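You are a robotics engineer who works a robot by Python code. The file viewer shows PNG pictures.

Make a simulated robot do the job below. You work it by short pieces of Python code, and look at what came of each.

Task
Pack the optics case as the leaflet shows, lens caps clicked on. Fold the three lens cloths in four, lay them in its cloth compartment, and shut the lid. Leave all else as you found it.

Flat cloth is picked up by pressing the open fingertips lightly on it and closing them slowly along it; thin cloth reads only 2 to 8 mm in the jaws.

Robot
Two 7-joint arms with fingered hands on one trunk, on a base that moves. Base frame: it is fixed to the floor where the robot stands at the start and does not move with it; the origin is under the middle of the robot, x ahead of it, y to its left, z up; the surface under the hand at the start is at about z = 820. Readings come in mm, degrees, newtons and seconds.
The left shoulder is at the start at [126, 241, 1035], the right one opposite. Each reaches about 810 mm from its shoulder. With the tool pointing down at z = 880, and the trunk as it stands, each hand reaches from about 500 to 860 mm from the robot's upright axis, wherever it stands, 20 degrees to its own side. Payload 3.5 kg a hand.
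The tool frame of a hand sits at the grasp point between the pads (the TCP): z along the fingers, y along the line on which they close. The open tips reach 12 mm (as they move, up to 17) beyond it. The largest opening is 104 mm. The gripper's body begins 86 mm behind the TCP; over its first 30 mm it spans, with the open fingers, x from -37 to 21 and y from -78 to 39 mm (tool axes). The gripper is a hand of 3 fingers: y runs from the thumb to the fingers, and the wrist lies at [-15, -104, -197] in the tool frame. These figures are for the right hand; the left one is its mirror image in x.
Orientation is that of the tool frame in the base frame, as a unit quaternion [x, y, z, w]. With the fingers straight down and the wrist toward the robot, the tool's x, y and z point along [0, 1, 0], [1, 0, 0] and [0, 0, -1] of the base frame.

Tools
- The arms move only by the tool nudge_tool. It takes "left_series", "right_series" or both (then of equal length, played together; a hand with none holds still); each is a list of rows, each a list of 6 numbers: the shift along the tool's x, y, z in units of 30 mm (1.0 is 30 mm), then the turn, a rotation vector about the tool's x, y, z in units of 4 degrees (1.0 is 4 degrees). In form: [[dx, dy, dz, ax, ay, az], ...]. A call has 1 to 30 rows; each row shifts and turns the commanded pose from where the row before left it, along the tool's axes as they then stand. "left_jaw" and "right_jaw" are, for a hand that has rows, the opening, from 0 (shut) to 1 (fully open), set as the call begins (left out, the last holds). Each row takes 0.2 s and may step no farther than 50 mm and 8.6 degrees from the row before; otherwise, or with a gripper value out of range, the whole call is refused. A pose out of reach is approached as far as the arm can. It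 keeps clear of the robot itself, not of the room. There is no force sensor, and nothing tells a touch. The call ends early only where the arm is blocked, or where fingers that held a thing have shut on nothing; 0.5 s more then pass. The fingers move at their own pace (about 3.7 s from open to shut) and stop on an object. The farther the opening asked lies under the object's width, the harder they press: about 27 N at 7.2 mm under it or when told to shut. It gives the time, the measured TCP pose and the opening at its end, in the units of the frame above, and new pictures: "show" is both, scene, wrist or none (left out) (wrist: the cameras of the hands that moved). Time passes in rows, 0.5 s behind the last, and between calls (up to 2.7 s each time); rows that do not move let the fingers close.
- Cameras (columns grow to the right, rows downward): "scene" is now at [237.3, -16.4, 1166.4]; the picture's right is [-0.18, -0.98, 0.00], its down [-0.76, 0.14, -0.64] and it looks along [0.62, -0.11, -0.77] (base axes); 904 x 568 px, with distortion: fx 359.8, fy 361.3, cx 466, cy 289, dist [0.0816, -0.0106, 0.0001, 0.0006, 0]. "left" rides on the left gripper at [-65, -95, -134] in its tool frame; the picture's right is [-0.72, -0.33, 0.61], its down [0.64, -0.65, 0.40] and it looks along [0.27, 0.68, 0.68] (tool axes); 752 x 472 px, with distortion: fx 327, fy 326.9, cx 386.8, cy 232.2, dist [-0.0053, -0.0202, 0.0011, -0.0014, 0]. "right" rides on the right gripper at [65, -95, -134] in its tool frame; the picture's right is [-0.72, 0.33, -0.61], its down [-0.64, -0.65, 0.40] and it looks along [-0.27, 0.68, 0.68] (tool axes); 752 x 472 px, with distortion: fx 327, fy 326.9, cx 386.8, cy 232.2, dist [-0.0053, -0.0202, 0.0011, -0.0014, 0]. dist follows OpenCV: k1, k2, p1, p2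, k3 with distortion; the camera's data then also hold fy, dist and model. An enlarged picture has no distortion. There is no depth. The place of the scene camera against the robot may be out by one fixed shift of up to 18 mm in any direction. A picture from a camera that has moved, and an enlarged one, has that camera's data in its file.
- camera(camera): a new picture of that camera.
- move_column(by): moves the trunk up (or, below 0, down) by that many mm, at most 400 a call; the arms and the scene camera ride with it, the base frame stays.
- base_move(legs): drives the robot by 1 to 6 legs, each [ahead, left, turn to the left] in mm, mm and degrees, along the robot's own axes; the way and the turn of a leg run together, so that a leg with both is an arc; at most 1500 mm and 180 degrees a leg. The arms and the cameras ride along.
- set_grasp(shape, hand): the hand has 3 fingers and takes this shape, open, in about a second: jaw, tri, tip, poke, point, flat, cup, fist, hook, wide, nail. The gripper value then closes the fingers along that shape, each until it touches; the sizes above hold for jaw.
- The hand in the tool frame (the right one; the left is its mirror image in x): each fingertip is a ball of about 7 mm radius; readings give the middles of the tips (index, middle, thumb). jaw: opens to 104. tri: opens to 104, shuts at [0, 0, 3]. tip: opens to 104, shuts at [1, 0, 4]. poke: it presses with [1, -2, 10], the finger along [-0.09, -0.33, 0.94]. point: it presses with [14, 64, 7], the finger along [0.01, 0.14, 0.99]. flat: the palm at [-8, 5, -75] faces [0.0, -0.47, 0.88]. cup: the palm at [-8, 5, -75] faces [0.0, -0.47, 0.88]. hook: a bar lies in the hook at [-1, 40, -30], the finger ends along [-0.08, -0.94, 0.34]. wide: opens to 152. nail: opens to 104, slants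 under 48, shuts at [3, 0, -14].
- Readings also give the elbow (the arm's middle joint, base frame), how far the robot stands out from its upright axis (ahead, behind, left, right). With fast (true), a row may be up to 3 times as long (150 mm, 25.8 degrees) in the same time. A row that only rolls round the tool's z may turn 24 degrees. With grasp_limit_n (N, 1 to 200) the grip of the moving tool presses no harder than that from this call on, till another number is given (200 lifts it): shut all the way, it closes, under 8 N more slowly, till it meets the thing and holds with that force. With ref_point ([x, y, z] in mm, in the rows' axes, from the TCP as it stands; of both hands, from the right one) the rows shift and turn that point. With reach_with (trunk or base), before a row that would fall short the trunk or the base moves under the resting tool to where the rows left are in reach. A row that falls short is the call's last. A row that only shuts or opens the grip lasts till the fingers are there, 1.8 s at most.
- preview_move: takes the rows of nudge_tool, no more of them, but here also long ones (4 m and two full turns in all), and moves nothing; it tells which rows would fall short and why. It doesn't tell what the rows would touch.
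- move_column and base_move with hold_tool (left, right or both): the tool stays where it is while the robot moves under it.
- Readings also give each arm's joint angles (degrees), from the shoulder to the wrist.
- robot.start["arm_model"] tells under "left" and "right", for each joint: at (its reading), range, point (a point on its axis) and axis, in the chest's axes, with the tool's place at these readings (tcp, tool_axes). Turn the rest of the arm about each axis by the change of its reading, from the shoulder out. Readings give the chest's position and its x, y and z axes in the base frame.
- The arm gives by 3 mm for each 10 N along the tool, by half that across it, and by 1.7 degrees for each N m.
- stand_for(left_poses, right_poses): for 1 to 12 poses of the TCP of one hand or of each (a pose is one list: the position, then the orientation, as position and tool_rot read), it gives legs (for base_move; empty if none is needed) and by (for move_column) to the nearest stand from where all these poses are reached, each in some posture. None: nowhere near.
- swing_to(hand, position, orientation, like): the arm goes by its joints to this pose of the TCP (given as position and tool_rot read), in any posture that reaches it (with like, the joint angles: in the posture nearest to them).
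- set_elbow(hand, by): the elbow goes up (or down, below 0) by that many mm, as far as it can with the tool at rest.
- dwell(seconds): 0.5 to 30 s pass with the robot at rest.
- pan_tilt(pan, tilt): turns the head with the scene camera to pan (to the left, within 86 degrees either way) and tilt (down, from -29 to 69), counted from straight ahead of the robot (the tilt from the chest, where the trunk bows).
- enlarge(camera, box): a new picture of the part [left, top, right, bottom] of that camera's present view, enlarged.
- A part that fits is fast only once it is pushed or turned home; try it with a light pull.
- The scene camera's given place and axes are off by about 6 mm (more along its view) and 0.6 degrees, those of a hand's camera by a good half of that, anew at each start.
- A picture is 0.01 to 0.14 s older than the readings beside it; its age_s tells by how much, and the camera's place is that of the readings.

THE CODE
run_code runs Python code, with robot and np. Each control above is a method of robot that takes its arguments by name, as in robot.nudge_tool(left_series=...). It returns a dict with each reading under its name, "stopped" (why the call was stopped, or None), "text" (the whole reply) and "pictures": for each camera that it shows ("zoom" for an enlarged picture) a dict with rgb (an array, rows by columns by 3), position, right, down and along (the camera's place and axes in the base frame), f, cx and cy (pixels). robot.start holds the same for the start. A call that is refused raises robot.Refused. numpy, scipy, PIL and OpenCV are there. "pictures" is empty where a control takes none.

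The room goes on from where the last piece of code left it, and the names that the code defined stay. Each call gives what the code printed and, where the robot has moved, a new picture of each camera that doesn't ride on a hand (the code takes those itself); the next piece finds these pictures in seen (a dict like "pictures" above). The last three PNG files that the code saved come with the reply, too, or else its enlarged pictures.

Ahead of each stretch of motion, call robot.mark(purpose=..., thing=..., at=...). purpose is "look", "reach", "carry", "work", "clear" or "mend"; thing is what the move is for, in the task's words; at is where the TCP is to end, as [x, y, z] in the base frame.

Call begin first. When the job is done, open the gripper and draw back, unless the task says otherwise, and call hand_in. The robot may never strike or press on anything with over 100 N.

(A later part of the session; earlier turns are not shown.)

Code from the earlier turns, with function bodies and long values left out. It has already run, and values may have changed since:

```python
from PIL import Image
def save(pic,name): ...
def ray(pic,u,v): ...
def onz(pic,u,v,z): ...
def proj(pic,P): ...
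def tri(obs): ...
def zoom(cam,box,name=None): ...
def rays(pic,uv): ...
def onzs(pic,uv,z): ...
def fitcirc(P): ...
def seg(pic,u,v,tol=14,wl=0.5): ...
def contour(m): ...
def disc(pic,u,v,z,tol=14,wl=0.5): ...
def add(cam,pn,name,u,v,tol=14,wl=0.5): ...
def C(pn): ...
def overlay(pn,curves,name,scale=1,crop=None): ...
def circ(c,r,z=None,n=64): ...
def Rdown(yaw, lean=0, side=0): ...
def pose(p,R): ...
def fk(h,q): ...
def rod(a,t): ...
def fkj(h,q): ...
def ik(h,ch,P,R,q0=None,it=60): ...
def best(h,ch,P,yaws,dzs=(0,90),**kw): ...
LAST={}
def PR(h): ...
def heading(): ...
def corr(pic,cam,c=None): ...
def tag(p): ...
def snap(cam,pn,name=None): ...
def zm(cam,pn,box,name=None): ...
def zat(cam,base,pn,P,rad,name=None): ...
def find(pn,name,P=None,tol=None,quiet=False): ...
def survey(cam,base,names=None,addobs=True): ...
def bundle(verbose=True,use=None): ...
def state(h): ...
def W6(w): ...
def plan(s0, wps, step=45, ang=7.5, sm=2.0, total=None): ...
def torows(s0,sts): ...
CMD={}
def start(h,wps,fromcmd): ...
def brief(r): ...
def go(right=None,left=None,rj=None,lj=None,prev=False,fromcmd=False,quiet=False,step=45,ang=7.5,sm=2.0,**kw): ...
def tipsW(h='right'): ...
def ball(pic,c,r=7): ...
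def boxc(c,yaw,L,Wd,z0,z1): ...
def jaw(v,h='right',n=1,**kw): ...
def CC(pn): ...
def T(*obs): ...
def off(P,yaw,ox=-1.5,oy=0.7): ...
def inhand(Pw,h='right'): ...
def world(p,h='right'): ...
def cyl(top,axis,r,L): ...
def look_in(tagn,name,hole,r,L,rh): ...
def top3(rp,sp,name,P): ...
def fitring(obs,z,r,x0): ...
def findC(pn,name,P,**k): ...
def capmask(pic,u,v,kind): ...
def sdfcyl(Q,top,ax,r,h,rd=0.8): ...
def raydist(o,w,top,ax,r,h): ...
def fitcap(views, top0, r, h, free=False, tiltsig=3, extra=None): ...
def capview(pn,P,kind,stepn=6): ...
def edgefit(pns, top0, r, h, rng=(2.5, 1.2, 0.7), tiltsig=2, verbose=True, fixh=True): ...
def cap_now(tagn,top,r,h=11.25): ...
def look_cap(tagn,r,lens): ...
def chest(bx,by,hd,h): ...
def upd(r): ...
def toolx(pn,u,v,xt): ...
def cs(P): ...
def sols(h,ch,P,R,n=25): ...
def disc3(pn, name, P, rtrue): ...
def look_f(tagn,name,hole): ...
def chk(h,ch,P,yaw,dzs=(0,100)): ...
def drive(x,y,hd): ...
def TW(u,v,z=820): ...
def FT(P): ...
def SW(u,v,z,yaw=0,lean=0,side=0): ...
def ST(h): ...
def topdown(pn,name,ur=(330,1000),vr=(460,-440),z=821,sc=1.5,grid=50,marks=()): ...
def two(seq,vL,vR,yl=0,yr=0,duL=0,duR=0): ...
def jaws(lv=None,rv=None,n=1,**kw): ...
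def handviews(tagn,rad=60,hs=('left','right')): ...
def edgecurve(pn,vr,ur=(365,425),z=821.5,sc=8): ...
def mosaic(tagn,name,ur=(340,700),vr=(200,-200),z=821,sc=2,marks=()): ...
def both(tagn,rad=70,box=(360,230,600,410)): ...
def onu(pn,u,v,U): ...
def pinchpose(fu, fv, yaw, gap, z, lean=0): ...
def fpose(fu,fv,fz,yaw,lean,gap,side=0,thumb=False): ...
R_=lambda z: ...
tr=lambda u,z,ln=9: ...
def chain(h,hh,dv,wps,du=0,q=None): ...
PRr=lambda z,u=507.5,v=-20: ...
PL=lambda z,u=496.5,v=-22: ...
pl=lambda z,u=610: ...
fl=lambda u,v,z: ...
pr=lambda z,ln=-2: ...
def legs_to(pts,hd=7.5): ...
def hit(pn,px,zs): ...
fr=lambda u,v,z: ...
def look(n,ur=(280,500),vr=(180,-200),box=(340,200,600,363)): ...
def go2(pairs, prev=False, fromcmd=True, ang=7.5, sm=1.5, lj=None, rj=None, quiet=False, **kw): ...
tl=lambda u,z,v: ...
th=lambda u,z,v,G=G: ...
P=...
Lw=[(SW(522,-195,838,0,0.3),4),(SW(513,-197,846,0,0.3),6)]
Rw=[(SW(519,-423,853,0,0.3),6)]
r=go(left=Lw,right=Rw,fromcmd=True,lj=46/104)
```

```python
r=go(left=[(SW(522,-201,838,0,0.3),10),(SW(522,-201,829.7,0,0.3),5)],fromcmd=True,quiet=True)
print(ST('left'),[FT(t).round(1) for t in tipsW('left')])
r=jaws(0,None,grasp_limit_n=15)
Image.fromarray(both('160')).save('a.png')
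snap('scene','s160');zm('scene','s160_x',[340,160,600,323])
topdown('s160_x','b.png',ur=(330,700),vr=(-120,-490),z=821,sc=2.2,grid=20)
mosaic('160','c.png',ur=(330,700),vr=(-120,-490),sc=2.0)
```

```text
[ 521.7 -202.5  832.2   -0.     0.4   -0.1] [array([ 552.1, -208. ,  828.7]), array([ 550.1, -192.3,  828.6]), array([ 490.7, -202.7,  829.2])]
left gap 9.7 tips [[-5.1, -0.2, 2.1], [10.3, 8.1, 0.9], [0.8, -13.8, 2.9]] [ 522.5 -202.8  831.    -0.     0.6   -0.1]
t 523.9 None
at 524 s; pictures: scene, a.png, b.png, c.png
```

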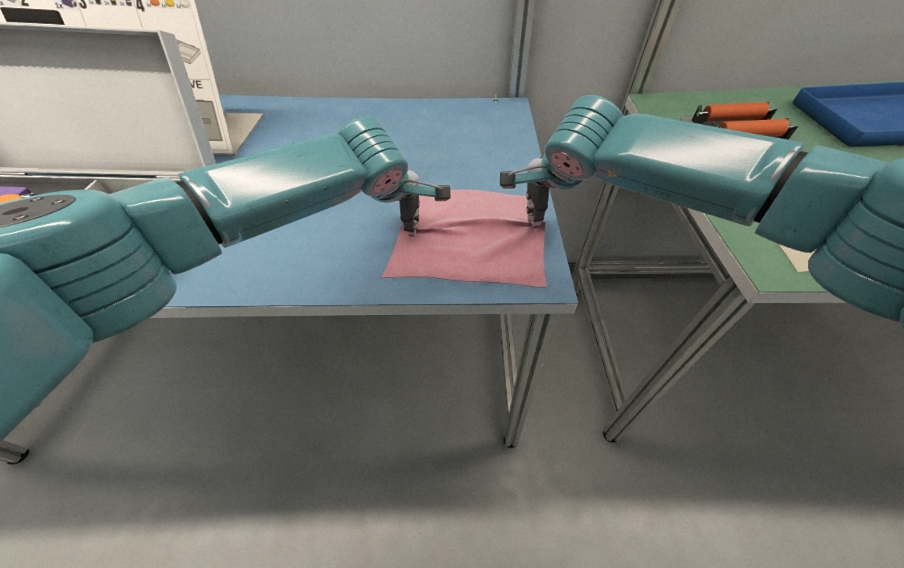

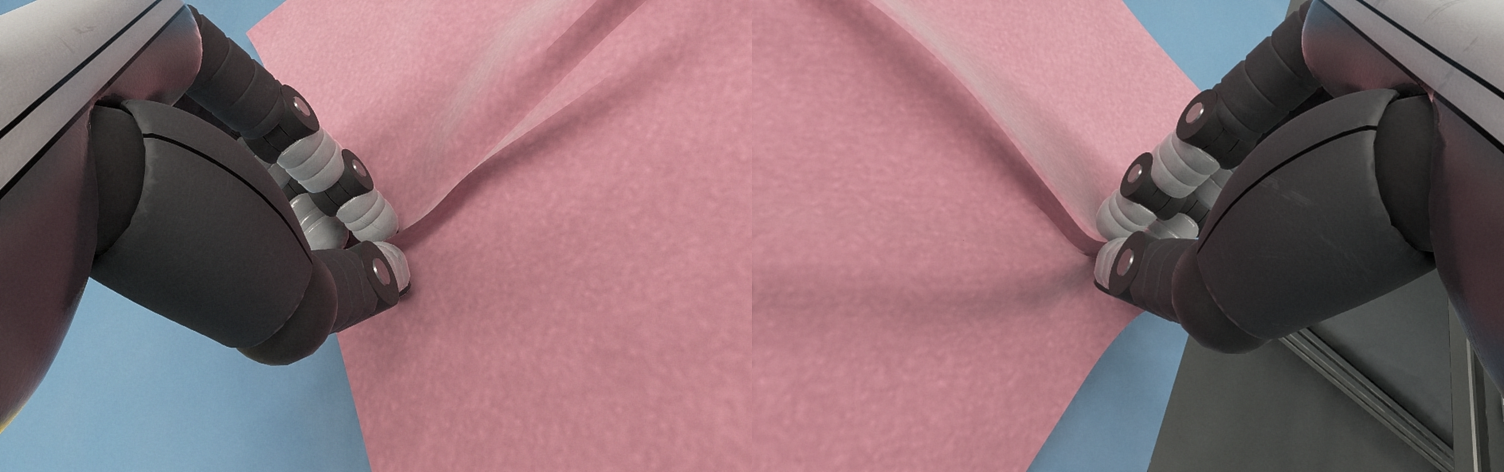

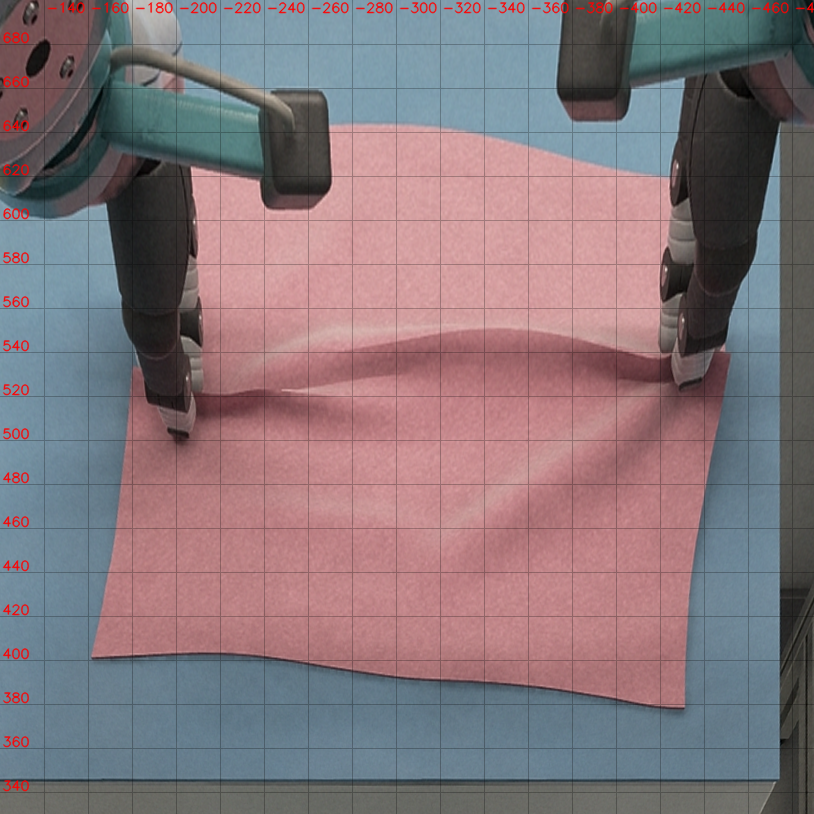

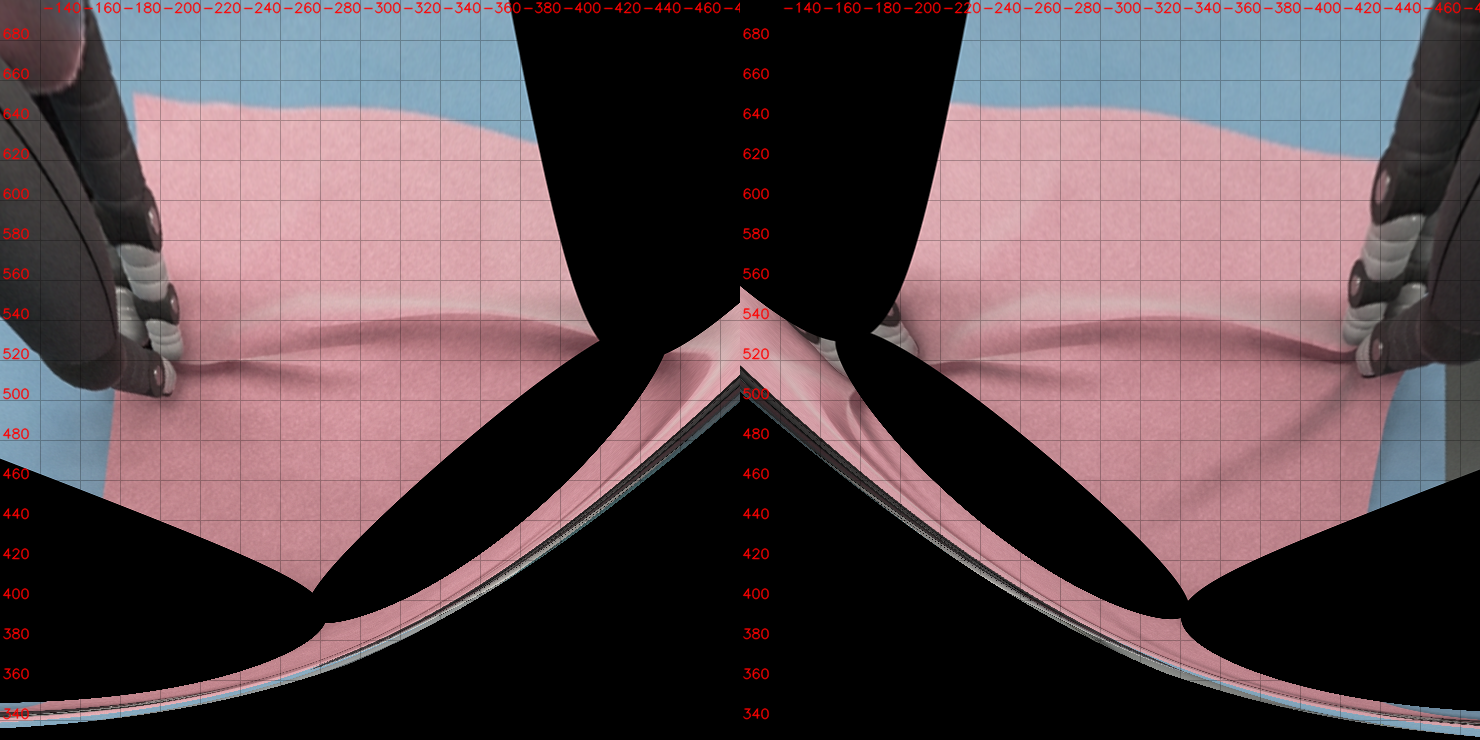

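```python
r=go(left=[(SW(524,-201,837,0,0.3),4),(SW(531,-201,838,0,0.3),2.5)],fromcmd=True,quiet=True,lj=46/104,sm=1)
print(ST('left'),LAST['left_finger_gap'])
Image.fromarray(both('161')).save('a.png')
snap('scene','s161');zm('scene','s161_x',[340,160,600,323])
topdown('s161_x','b.png',ur=(330,700),vr=(-120,-490),z=821,sc=2.2,grid=20)
mosaic('161','c.png',ur=(330,700),vr=(-120,-490),sc=2.0)
```

```text
[ 530.8 -201.7  838.5   -0.     0.4   -0.1] 46.2
at 526 s; pictures: scene, a.png, b.png, c.png
```

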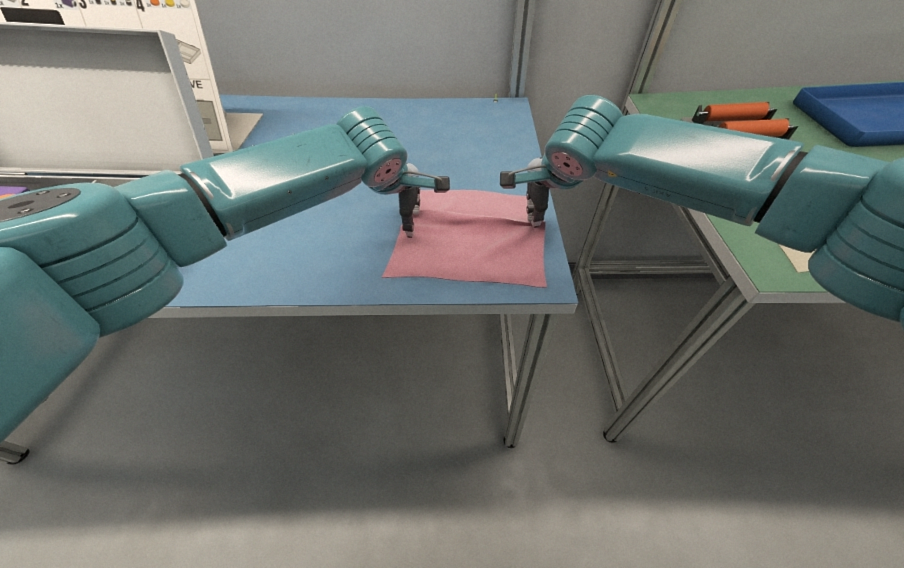

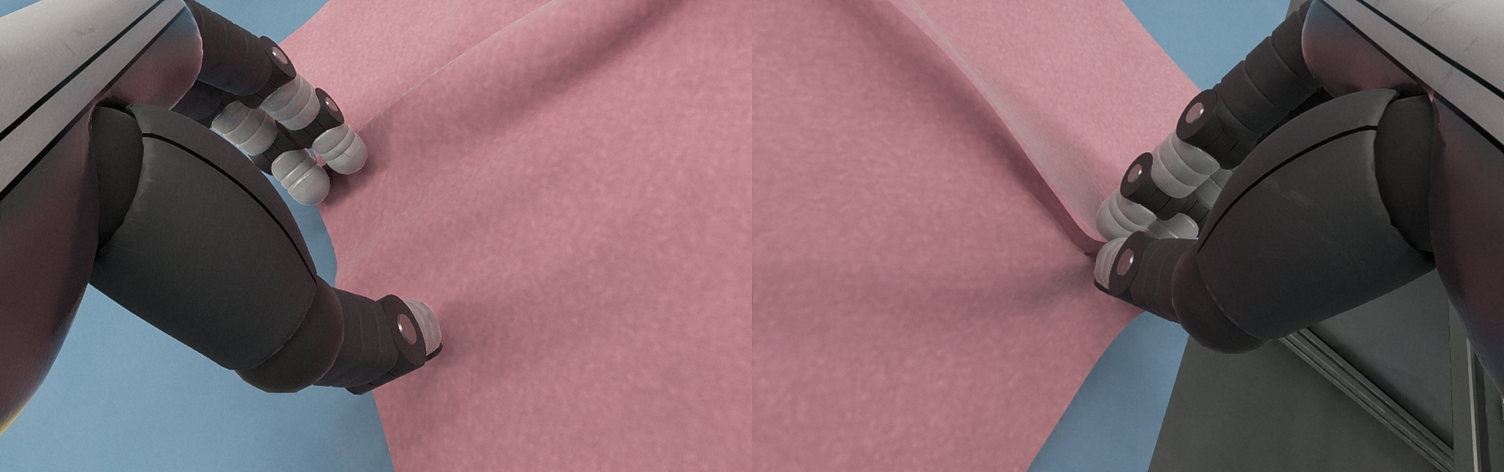

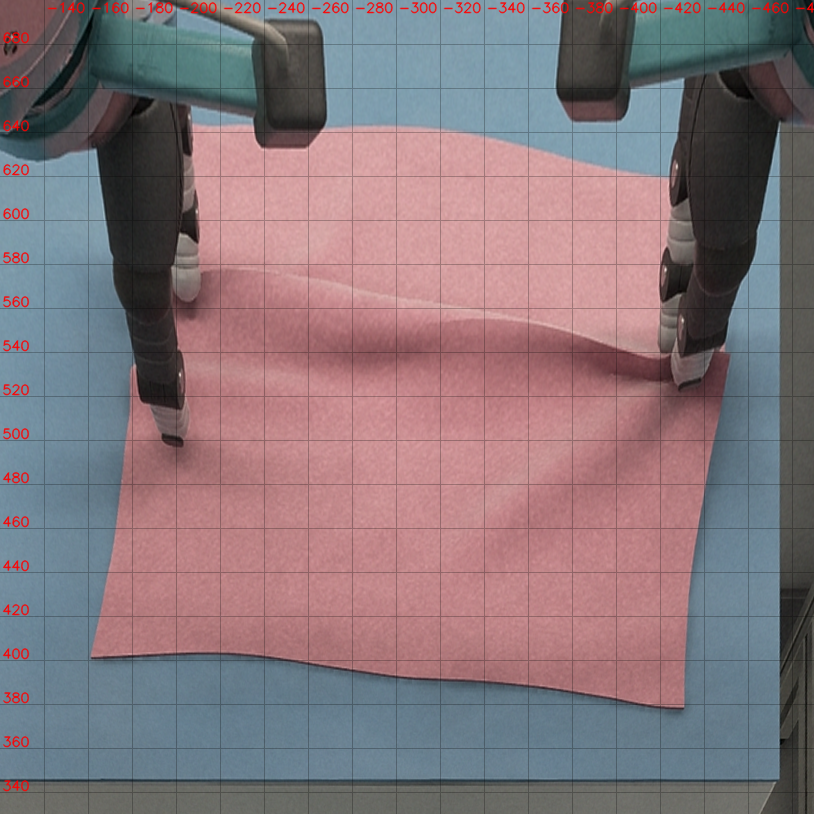

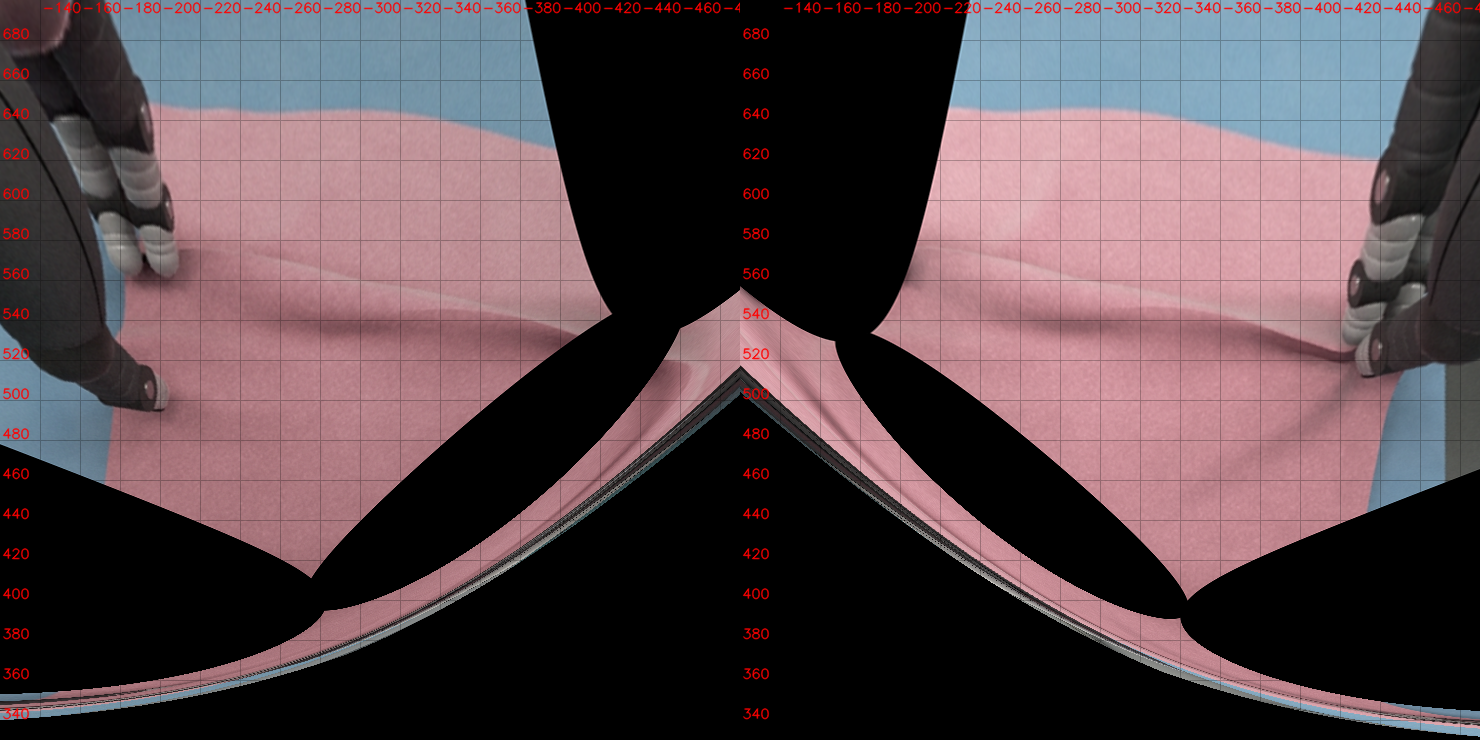

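```python
r=go(left=[(SW(540,-203,840,0,0.3),8),(SW(540.5,-203,829.7,0,0.3),5)],fromcmd=True,quiet=True,sm=1)
print(ST('left'),[FT(t).round(1) for t in tipsW('left')])
r=jaws(0,None,grasp_limit_n=15)
Image.fromarray(both('162')).save('a.png')
snap('scene','s162');zm('scene','s162_x',[340,160,600,323])
topdown('s162_x','b.png',ur=(330,700),vr=(-120,-490),z=821,sc=2.2,grid=20)
mosaic('162','c.png',ur=(330,700),vr=(-120,-490),sc=2.0)
```

```text
[ 540.5 -204.1  832.3   -0.     0.6   -0.1] [array([ 570.5, -210. ,  828.9]), array([ 570.7, -193.2,  828. ]), array([ 509.6, -204.3,  828.7])]
left gap 9.1 tips [[-5.1, 9.8, 2.4], [10.9, 11.6, 2.7], [-1.0, -5.8, 1.0]] [ 540.3 -204.6  832.8   -0.1    0.6   -0.1]
t 529.3 None
at 530 s; pictures: scene, a.png, b.png, c.png
```

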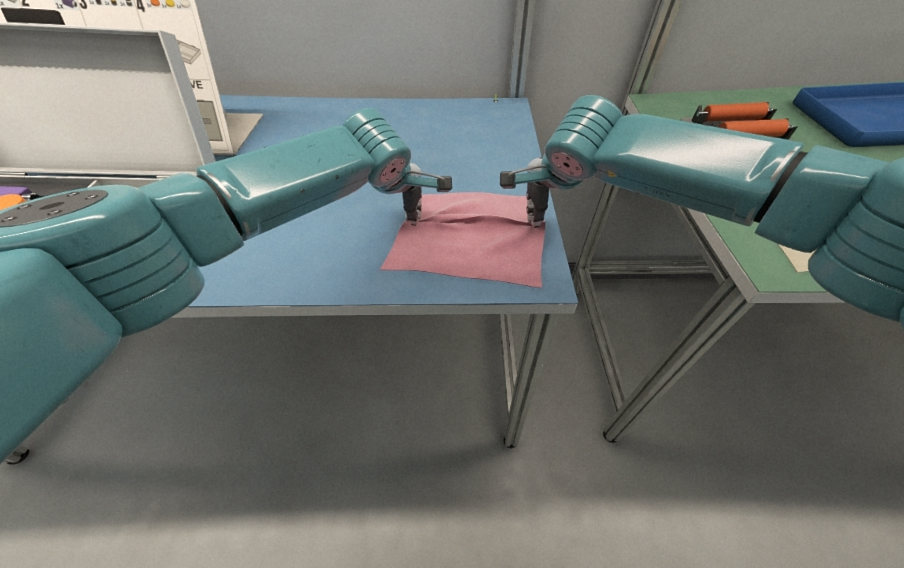

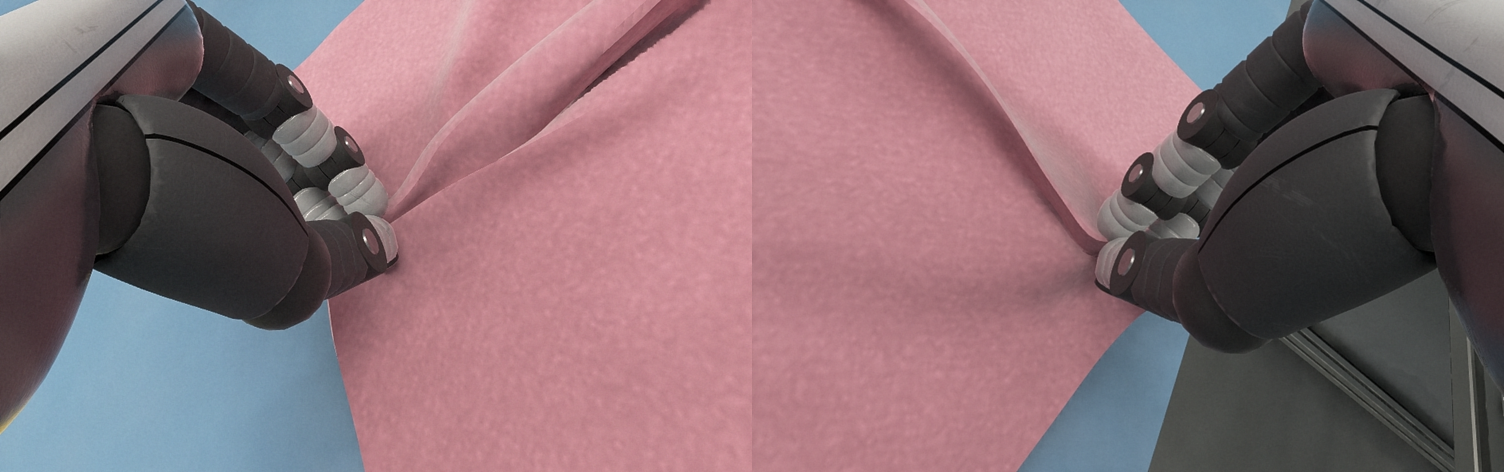

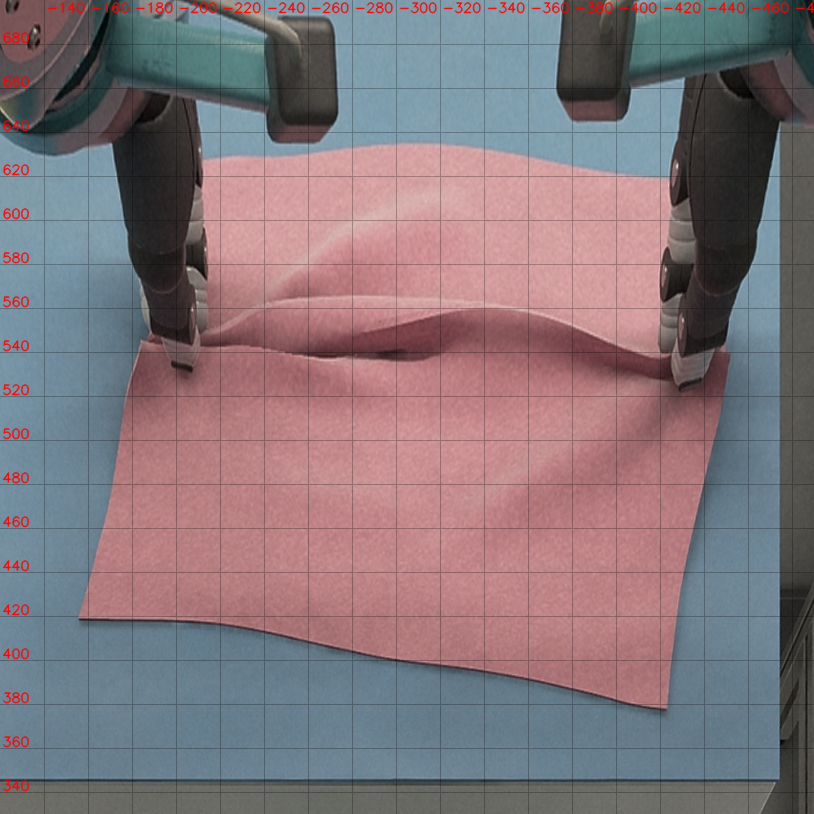

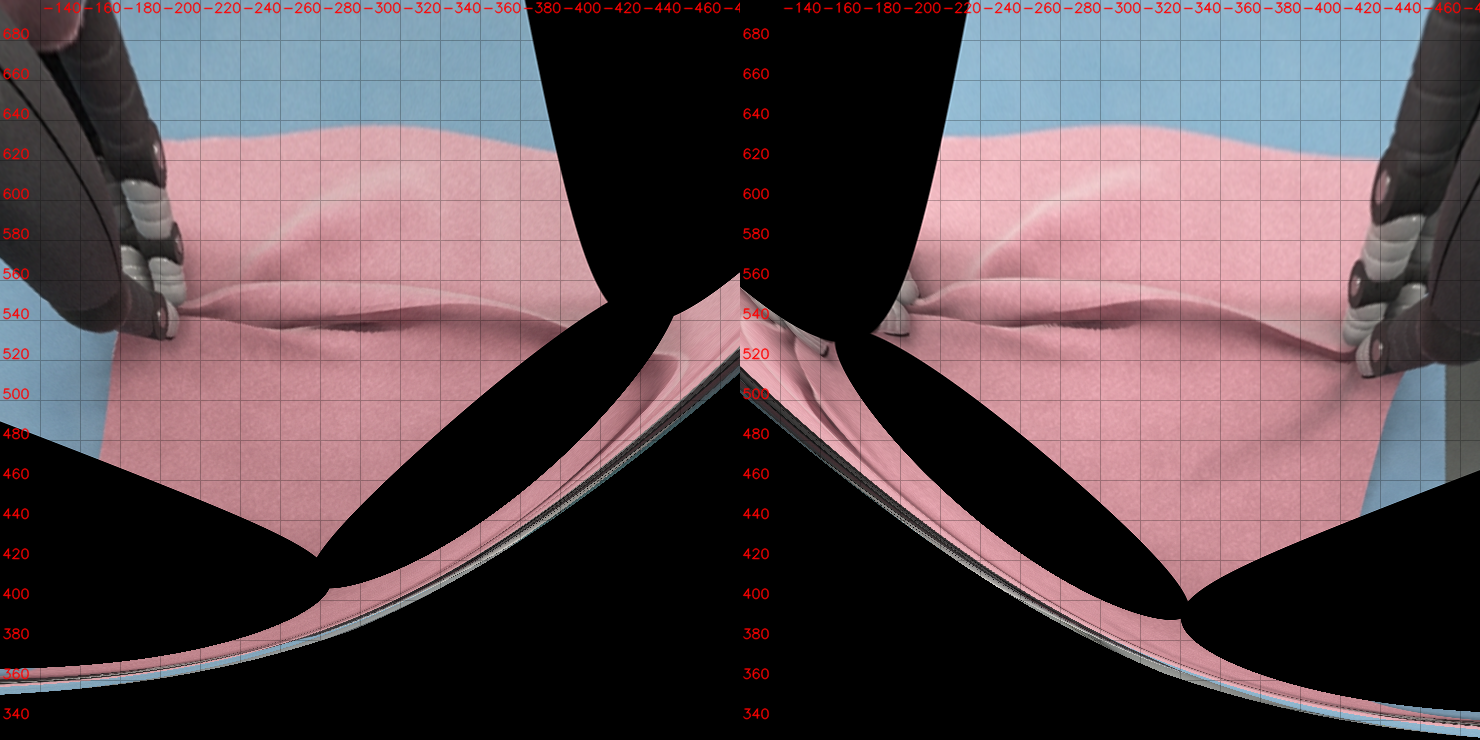

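```python
robot.mark(purpose='mend',thing='pink lens cloth: smooth out the double pleat',at=[float(x) for x in TW(567,-203,830)])
r=go(left=[(SW(567.5,-203,830.2,0,0.2),3.8)],fromcmd=True,quiet=True,lj=52/104,sm=0)
print(ST('left'),LAST['left_finger_gap'],[FT(t).round(1) for t in tipsW('left')])
Image.fromarray(both('163')).save('a.png')
snap('scene','s163');zm('scene','s163_x',[340,160,600,323])
topdown('s163_x','b.png',ur=(330,700),vr=(-120,-490),z=821,sc=2.2,grid=20)
mosaic('163','c.png',ur=(330,700),vr=(-120,-490),sc=2.0)
```

```text
[ 568.4 -204.2  831.5   -0.1    0.7   -0.1] 32.7 [array([ 588.5, -210.6,  828.5]), array([ 591.8, -193.9,  828. ]), array([ 550. , -206. ,  829.1])]
at 532 s; pictures: scene, a.png, b.png, c.png
```

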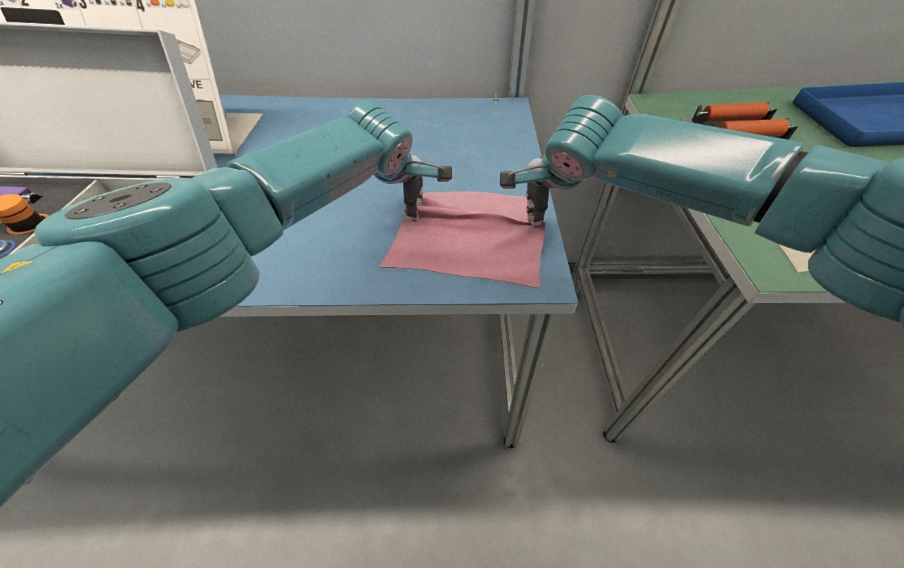

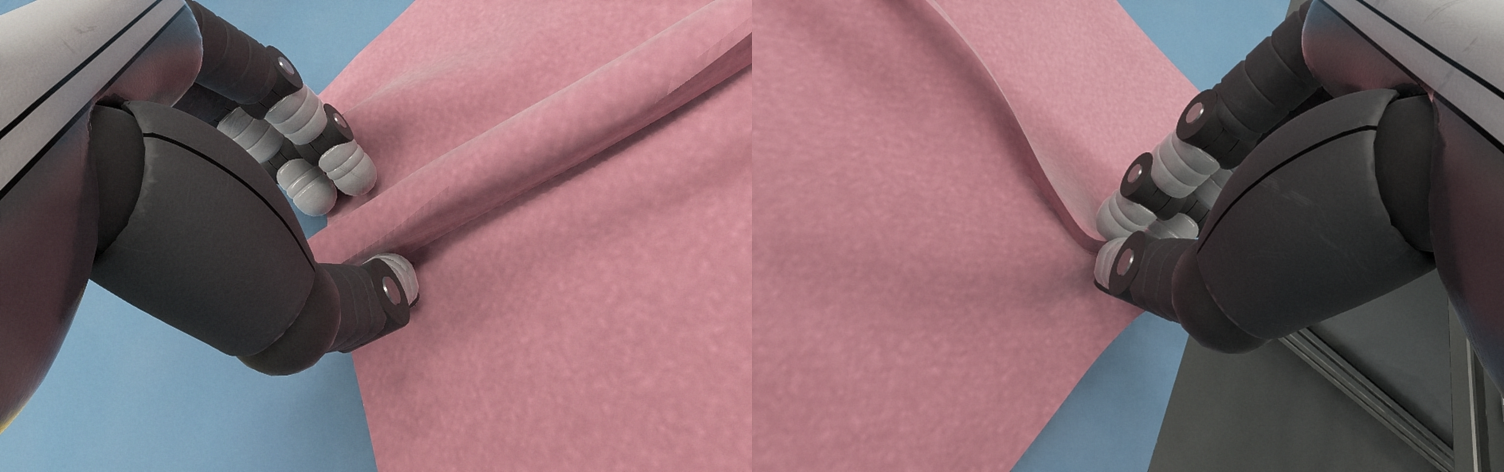

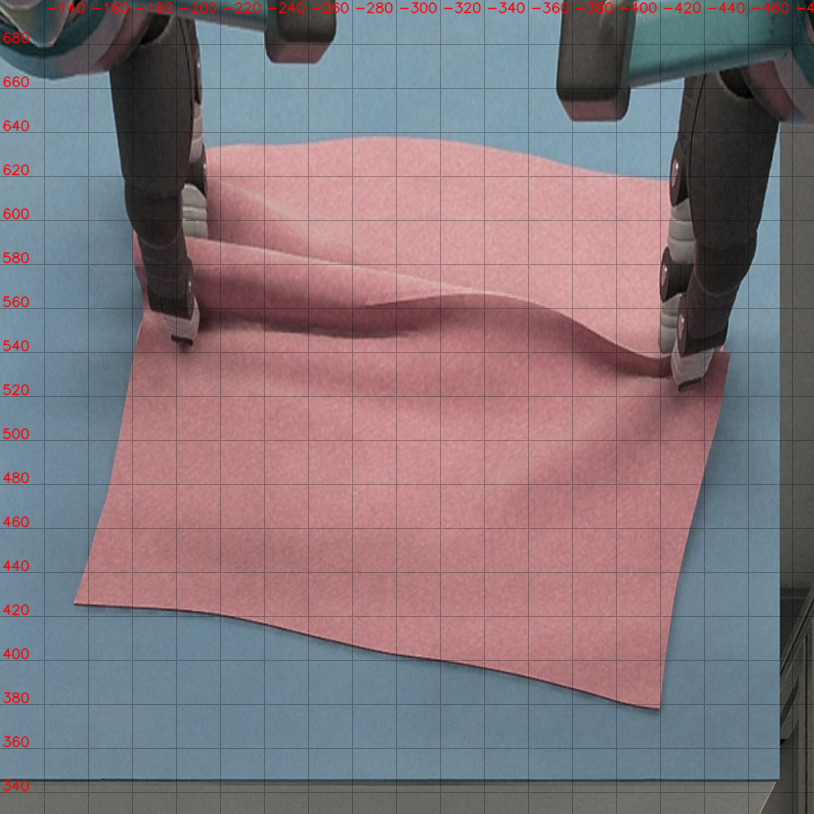

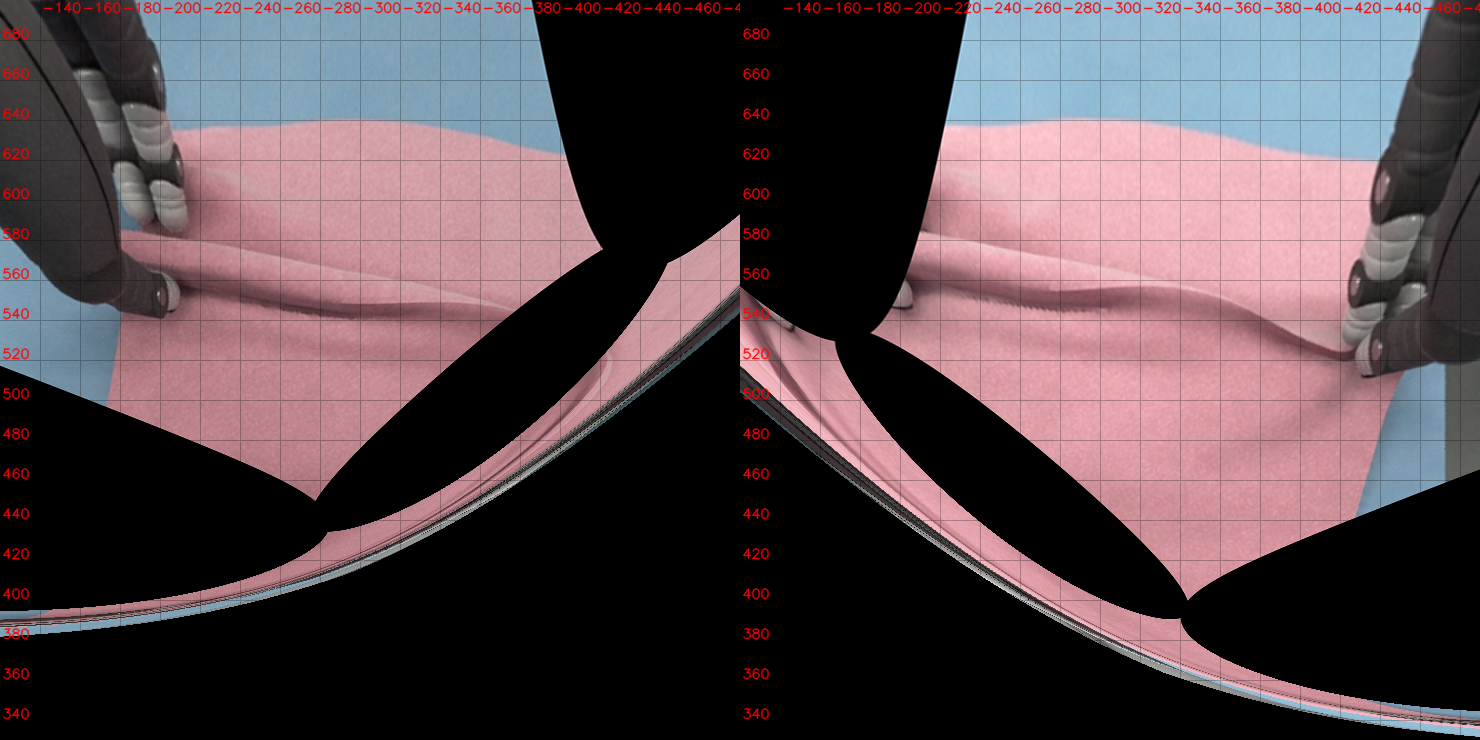

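```python
r=robot.camera(camera='left');print([k for k in r.keys()])
if 'left_finger_gap' in r: print(r['left_finger_gap'],r['left_fingertips'])
snap('left','l164');snap('scene','s164');snap('right','r164')
zm('left','l164_x',[330,150,570,330],'a.png')
zm('scene','s164_x',[370,170,520,264],'b.png')
print(zat('right','r164','r164_x',TW(580,-200,825),60,'c.png') is not None)
```

```text
['stopped', 'text', 'taken', 'pictures']
False
at 532 s; pictures: a.png, b.png
```

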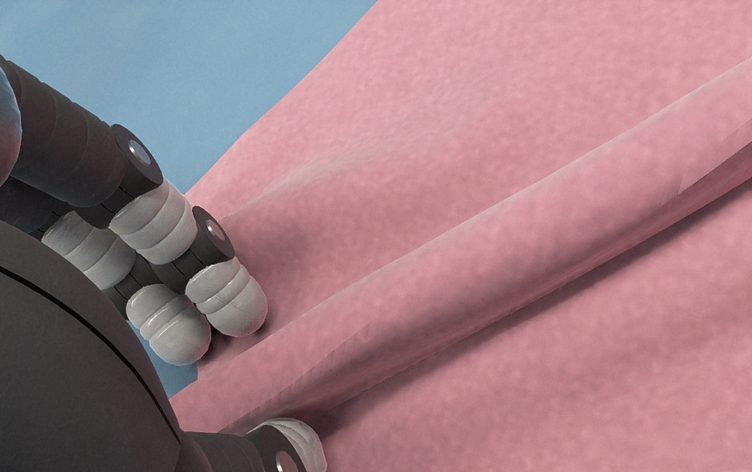

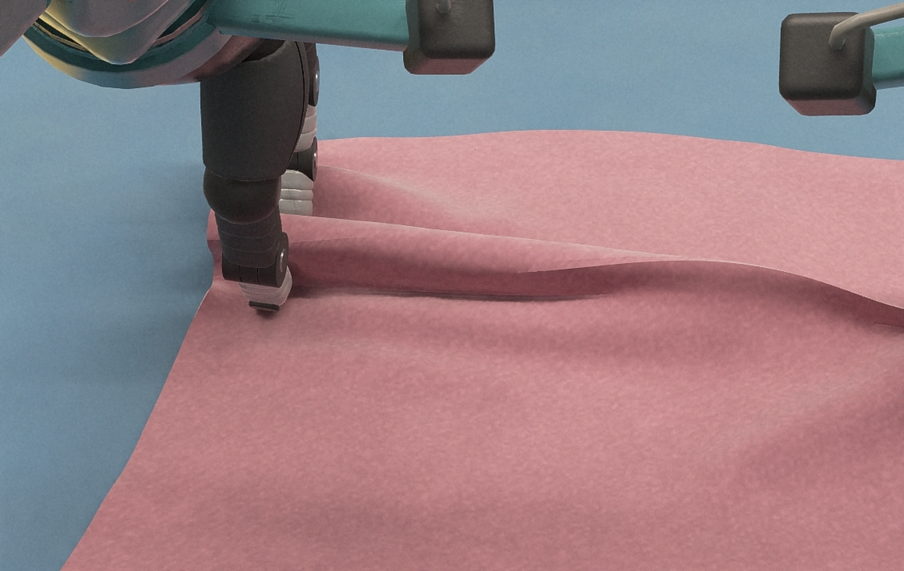

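```python
g=46
Lw=[(SW(567,-203,856,0,0),12),SW(530,-198,866,0,-3),fpose(452,-184,850,0,-6,g),(fpose(448,-184,835,0,-6,g),15),(fpose(447,-184,827.0,0,-6,g),6),(fpose(386,-195,827.0,0,-6,g),12)]
r=go(left=Lw,prev=True,fromcmd=True,sm=1)
if 'every row' in r['text']:
    r=go(left=Lw,fromcmd=True,lj=g/104,sm=1,quiet=True)
    print(ST('left'),LAST['left_finger_gap'],[FT(t).round(1) for t in tipsW('left')])
    Image.fromarray(both('165')).save('a.png')
    snap('scene','s165');zm('scene','s165_x',[340,160,600,323])
    topdown('s165_x','b.png',ur=(330,700),vr=(-120,-490),z=821,sc=2.2,grid=20)
    mosaic('165','c.png',ur=(330,700),vr=(-120,-490),sc=2.0)
```

```text
14 rows: every row is in reach
left fingertips at the last pose, as now bent (base frame): [[443.0, -1041.0, 829.0], [445.0, -1024.0, 828.0], [405.0, -1041.0, 834.0]]
[ 357.7 -196.2  835.4   -0.    -5.4    0.1] 46.5 [array([ 386. , -202.5,  828.7]), array([ 389.6, -185.4,  828.1]), array([ 326.4, -196.3,  835.5])]
at 535 s; pictures: scene, a.png, b.png, c.png
```

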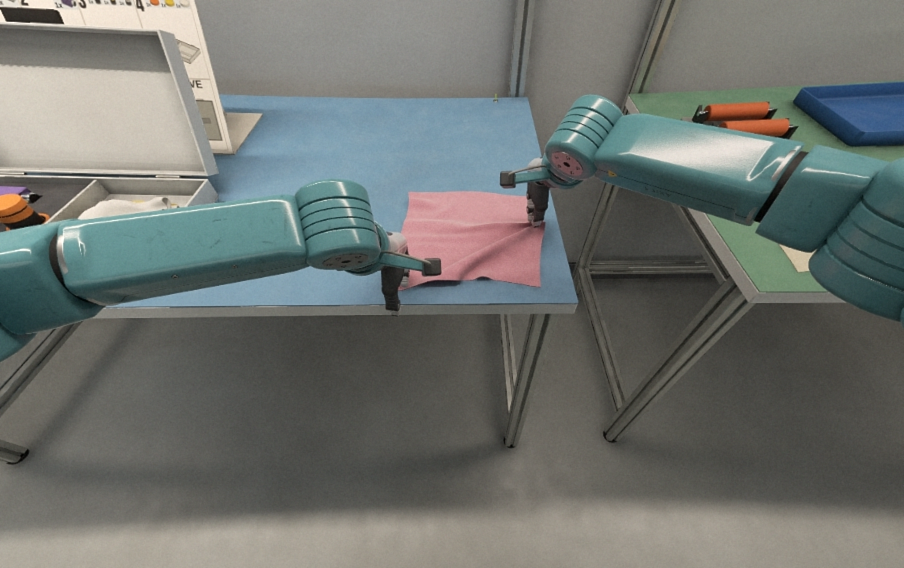

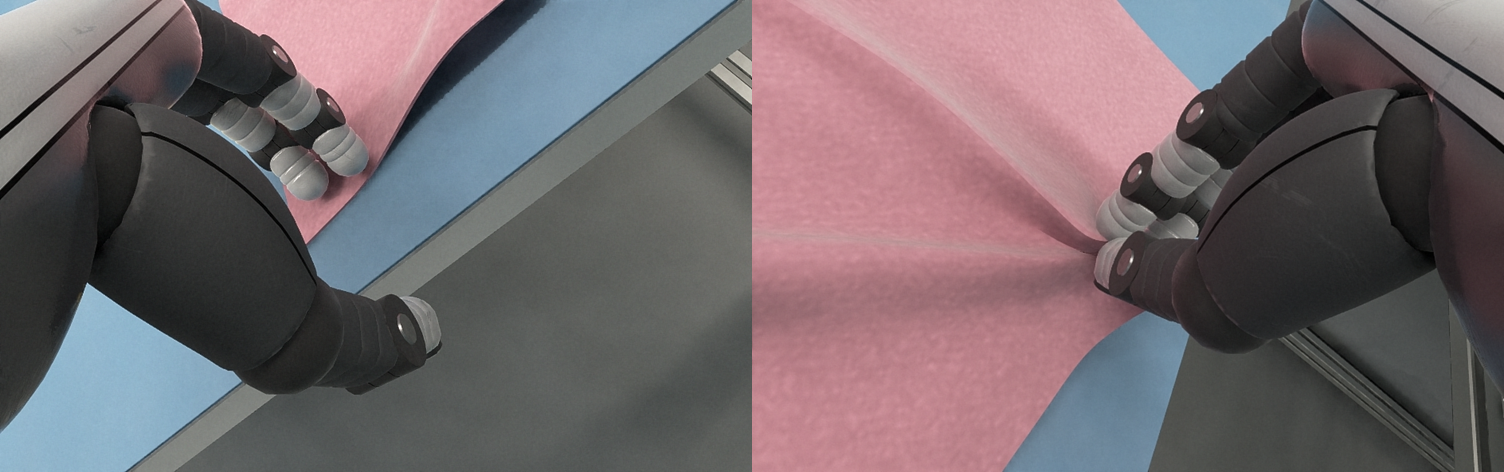

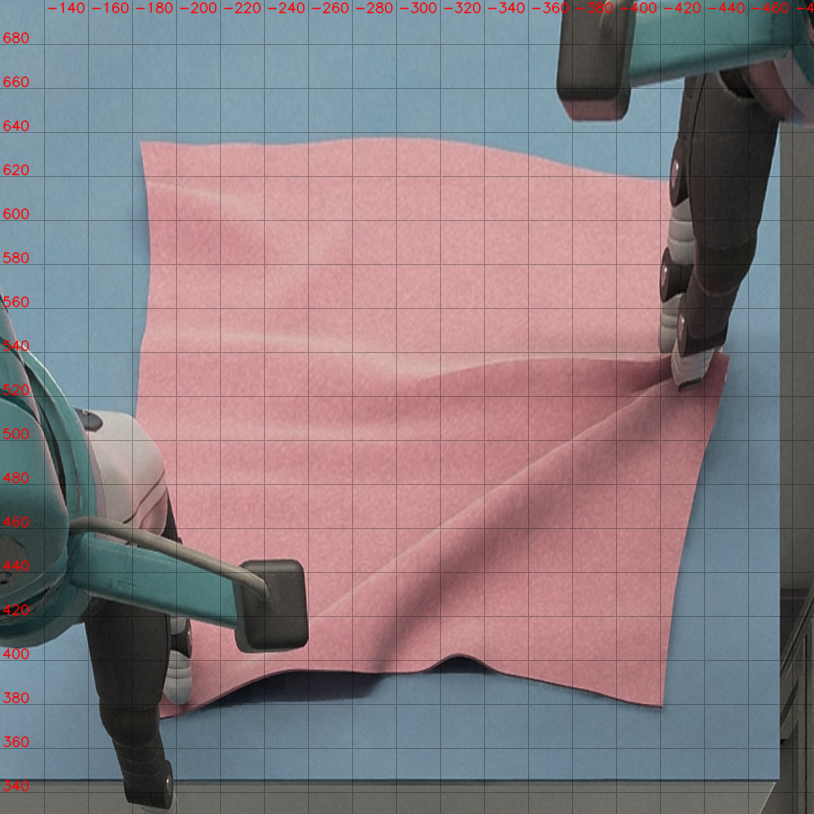

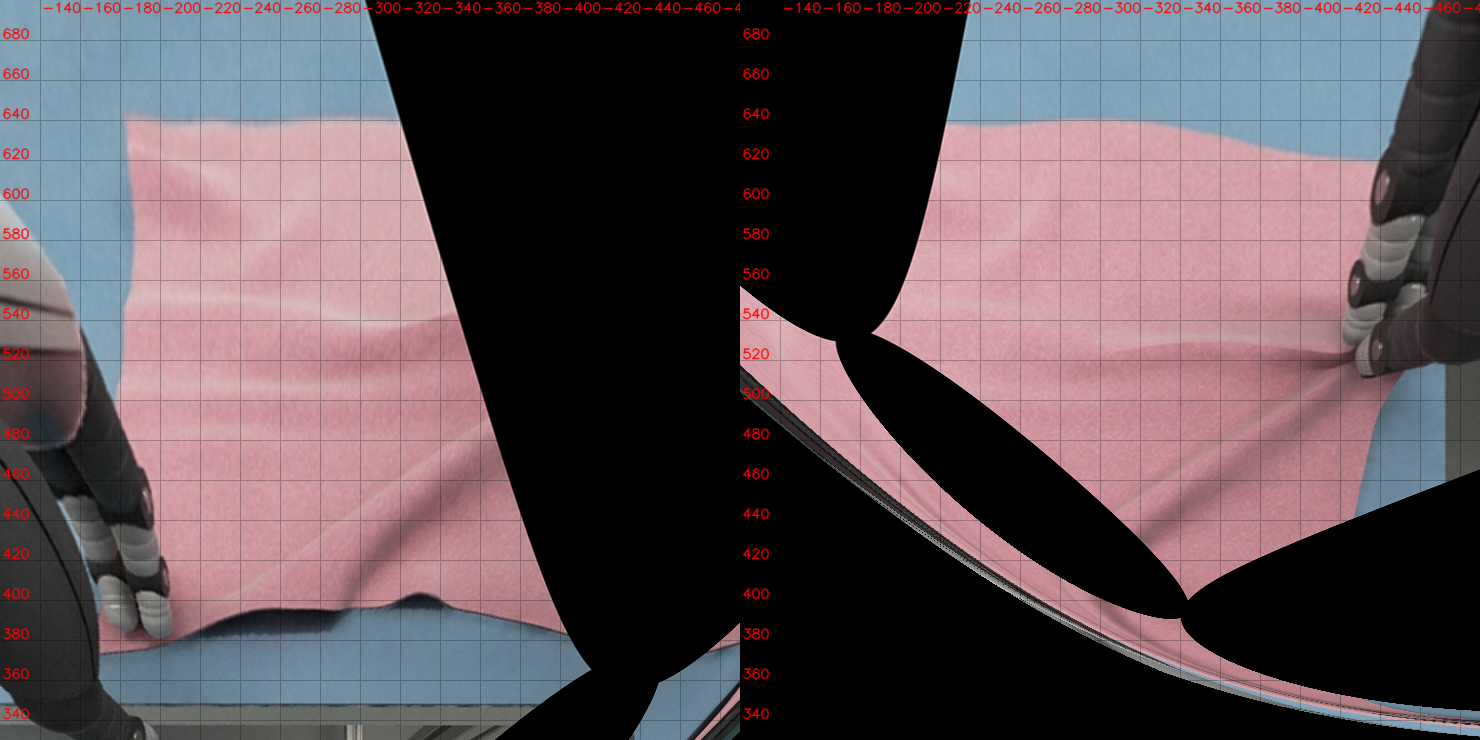

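```python
robot.mark(purpose='reach',thing='pink lens cloth: midline, left side',at=[float(x) for x in TW(515,-202,830)])
Lw=[(SW(360,-196,856,0,-4),15),SW(495,-202,858,0,0.3),(SW(515,-202,840,0,0.3),18),(SW(515,-202,829.7,0,0.3),5)]
r=go(left=Lw,fromcmd=True,lj=39/104,quiet=True,sm=1.5)
print(ST('left'),LAST['left_finger_gap'],[FT(t).round(1) for t in tipsW('left')])
snap('left','l166');topdown('l166','c.png',ur=(330,700),vr=(-120,-490),z=821,sc=2.2,grid=20)
r=jaws(0,None,grasp_limit_n=15)
Image.fromarray(both('167')).save('a.png')
snap('scene','s167');zm('scene','s167_x',[340,160,600,323])
topdown('s167_x','b.png',ur=(330,700),vr=(-120,-490),z=821,sc=2.2,grid=20)
mosaic('167','c.png',ur=(330,700),vr=(-120,-490),sc=2.0)
```

```text
[ 515.2 -202.2  832.3   -0.     0.3    0.1] 39.9 [array([ 542.8, -208.6,  828.5]), array([ 541.5, -191.3,  828.9]), array([ 487.3, -202.2,  829.4])]
left gap 7.0 tips [[-5.8, -3.0, 1.8], [11.1, 6.4, 0.7], [2.1, -8.6, 0.8]] [ 515.2 -202.7  831.3   -0.1    0.4    0.1]
t 540.2 None
at 541 s; pictures: scene, a.png, b.png, c.png
```

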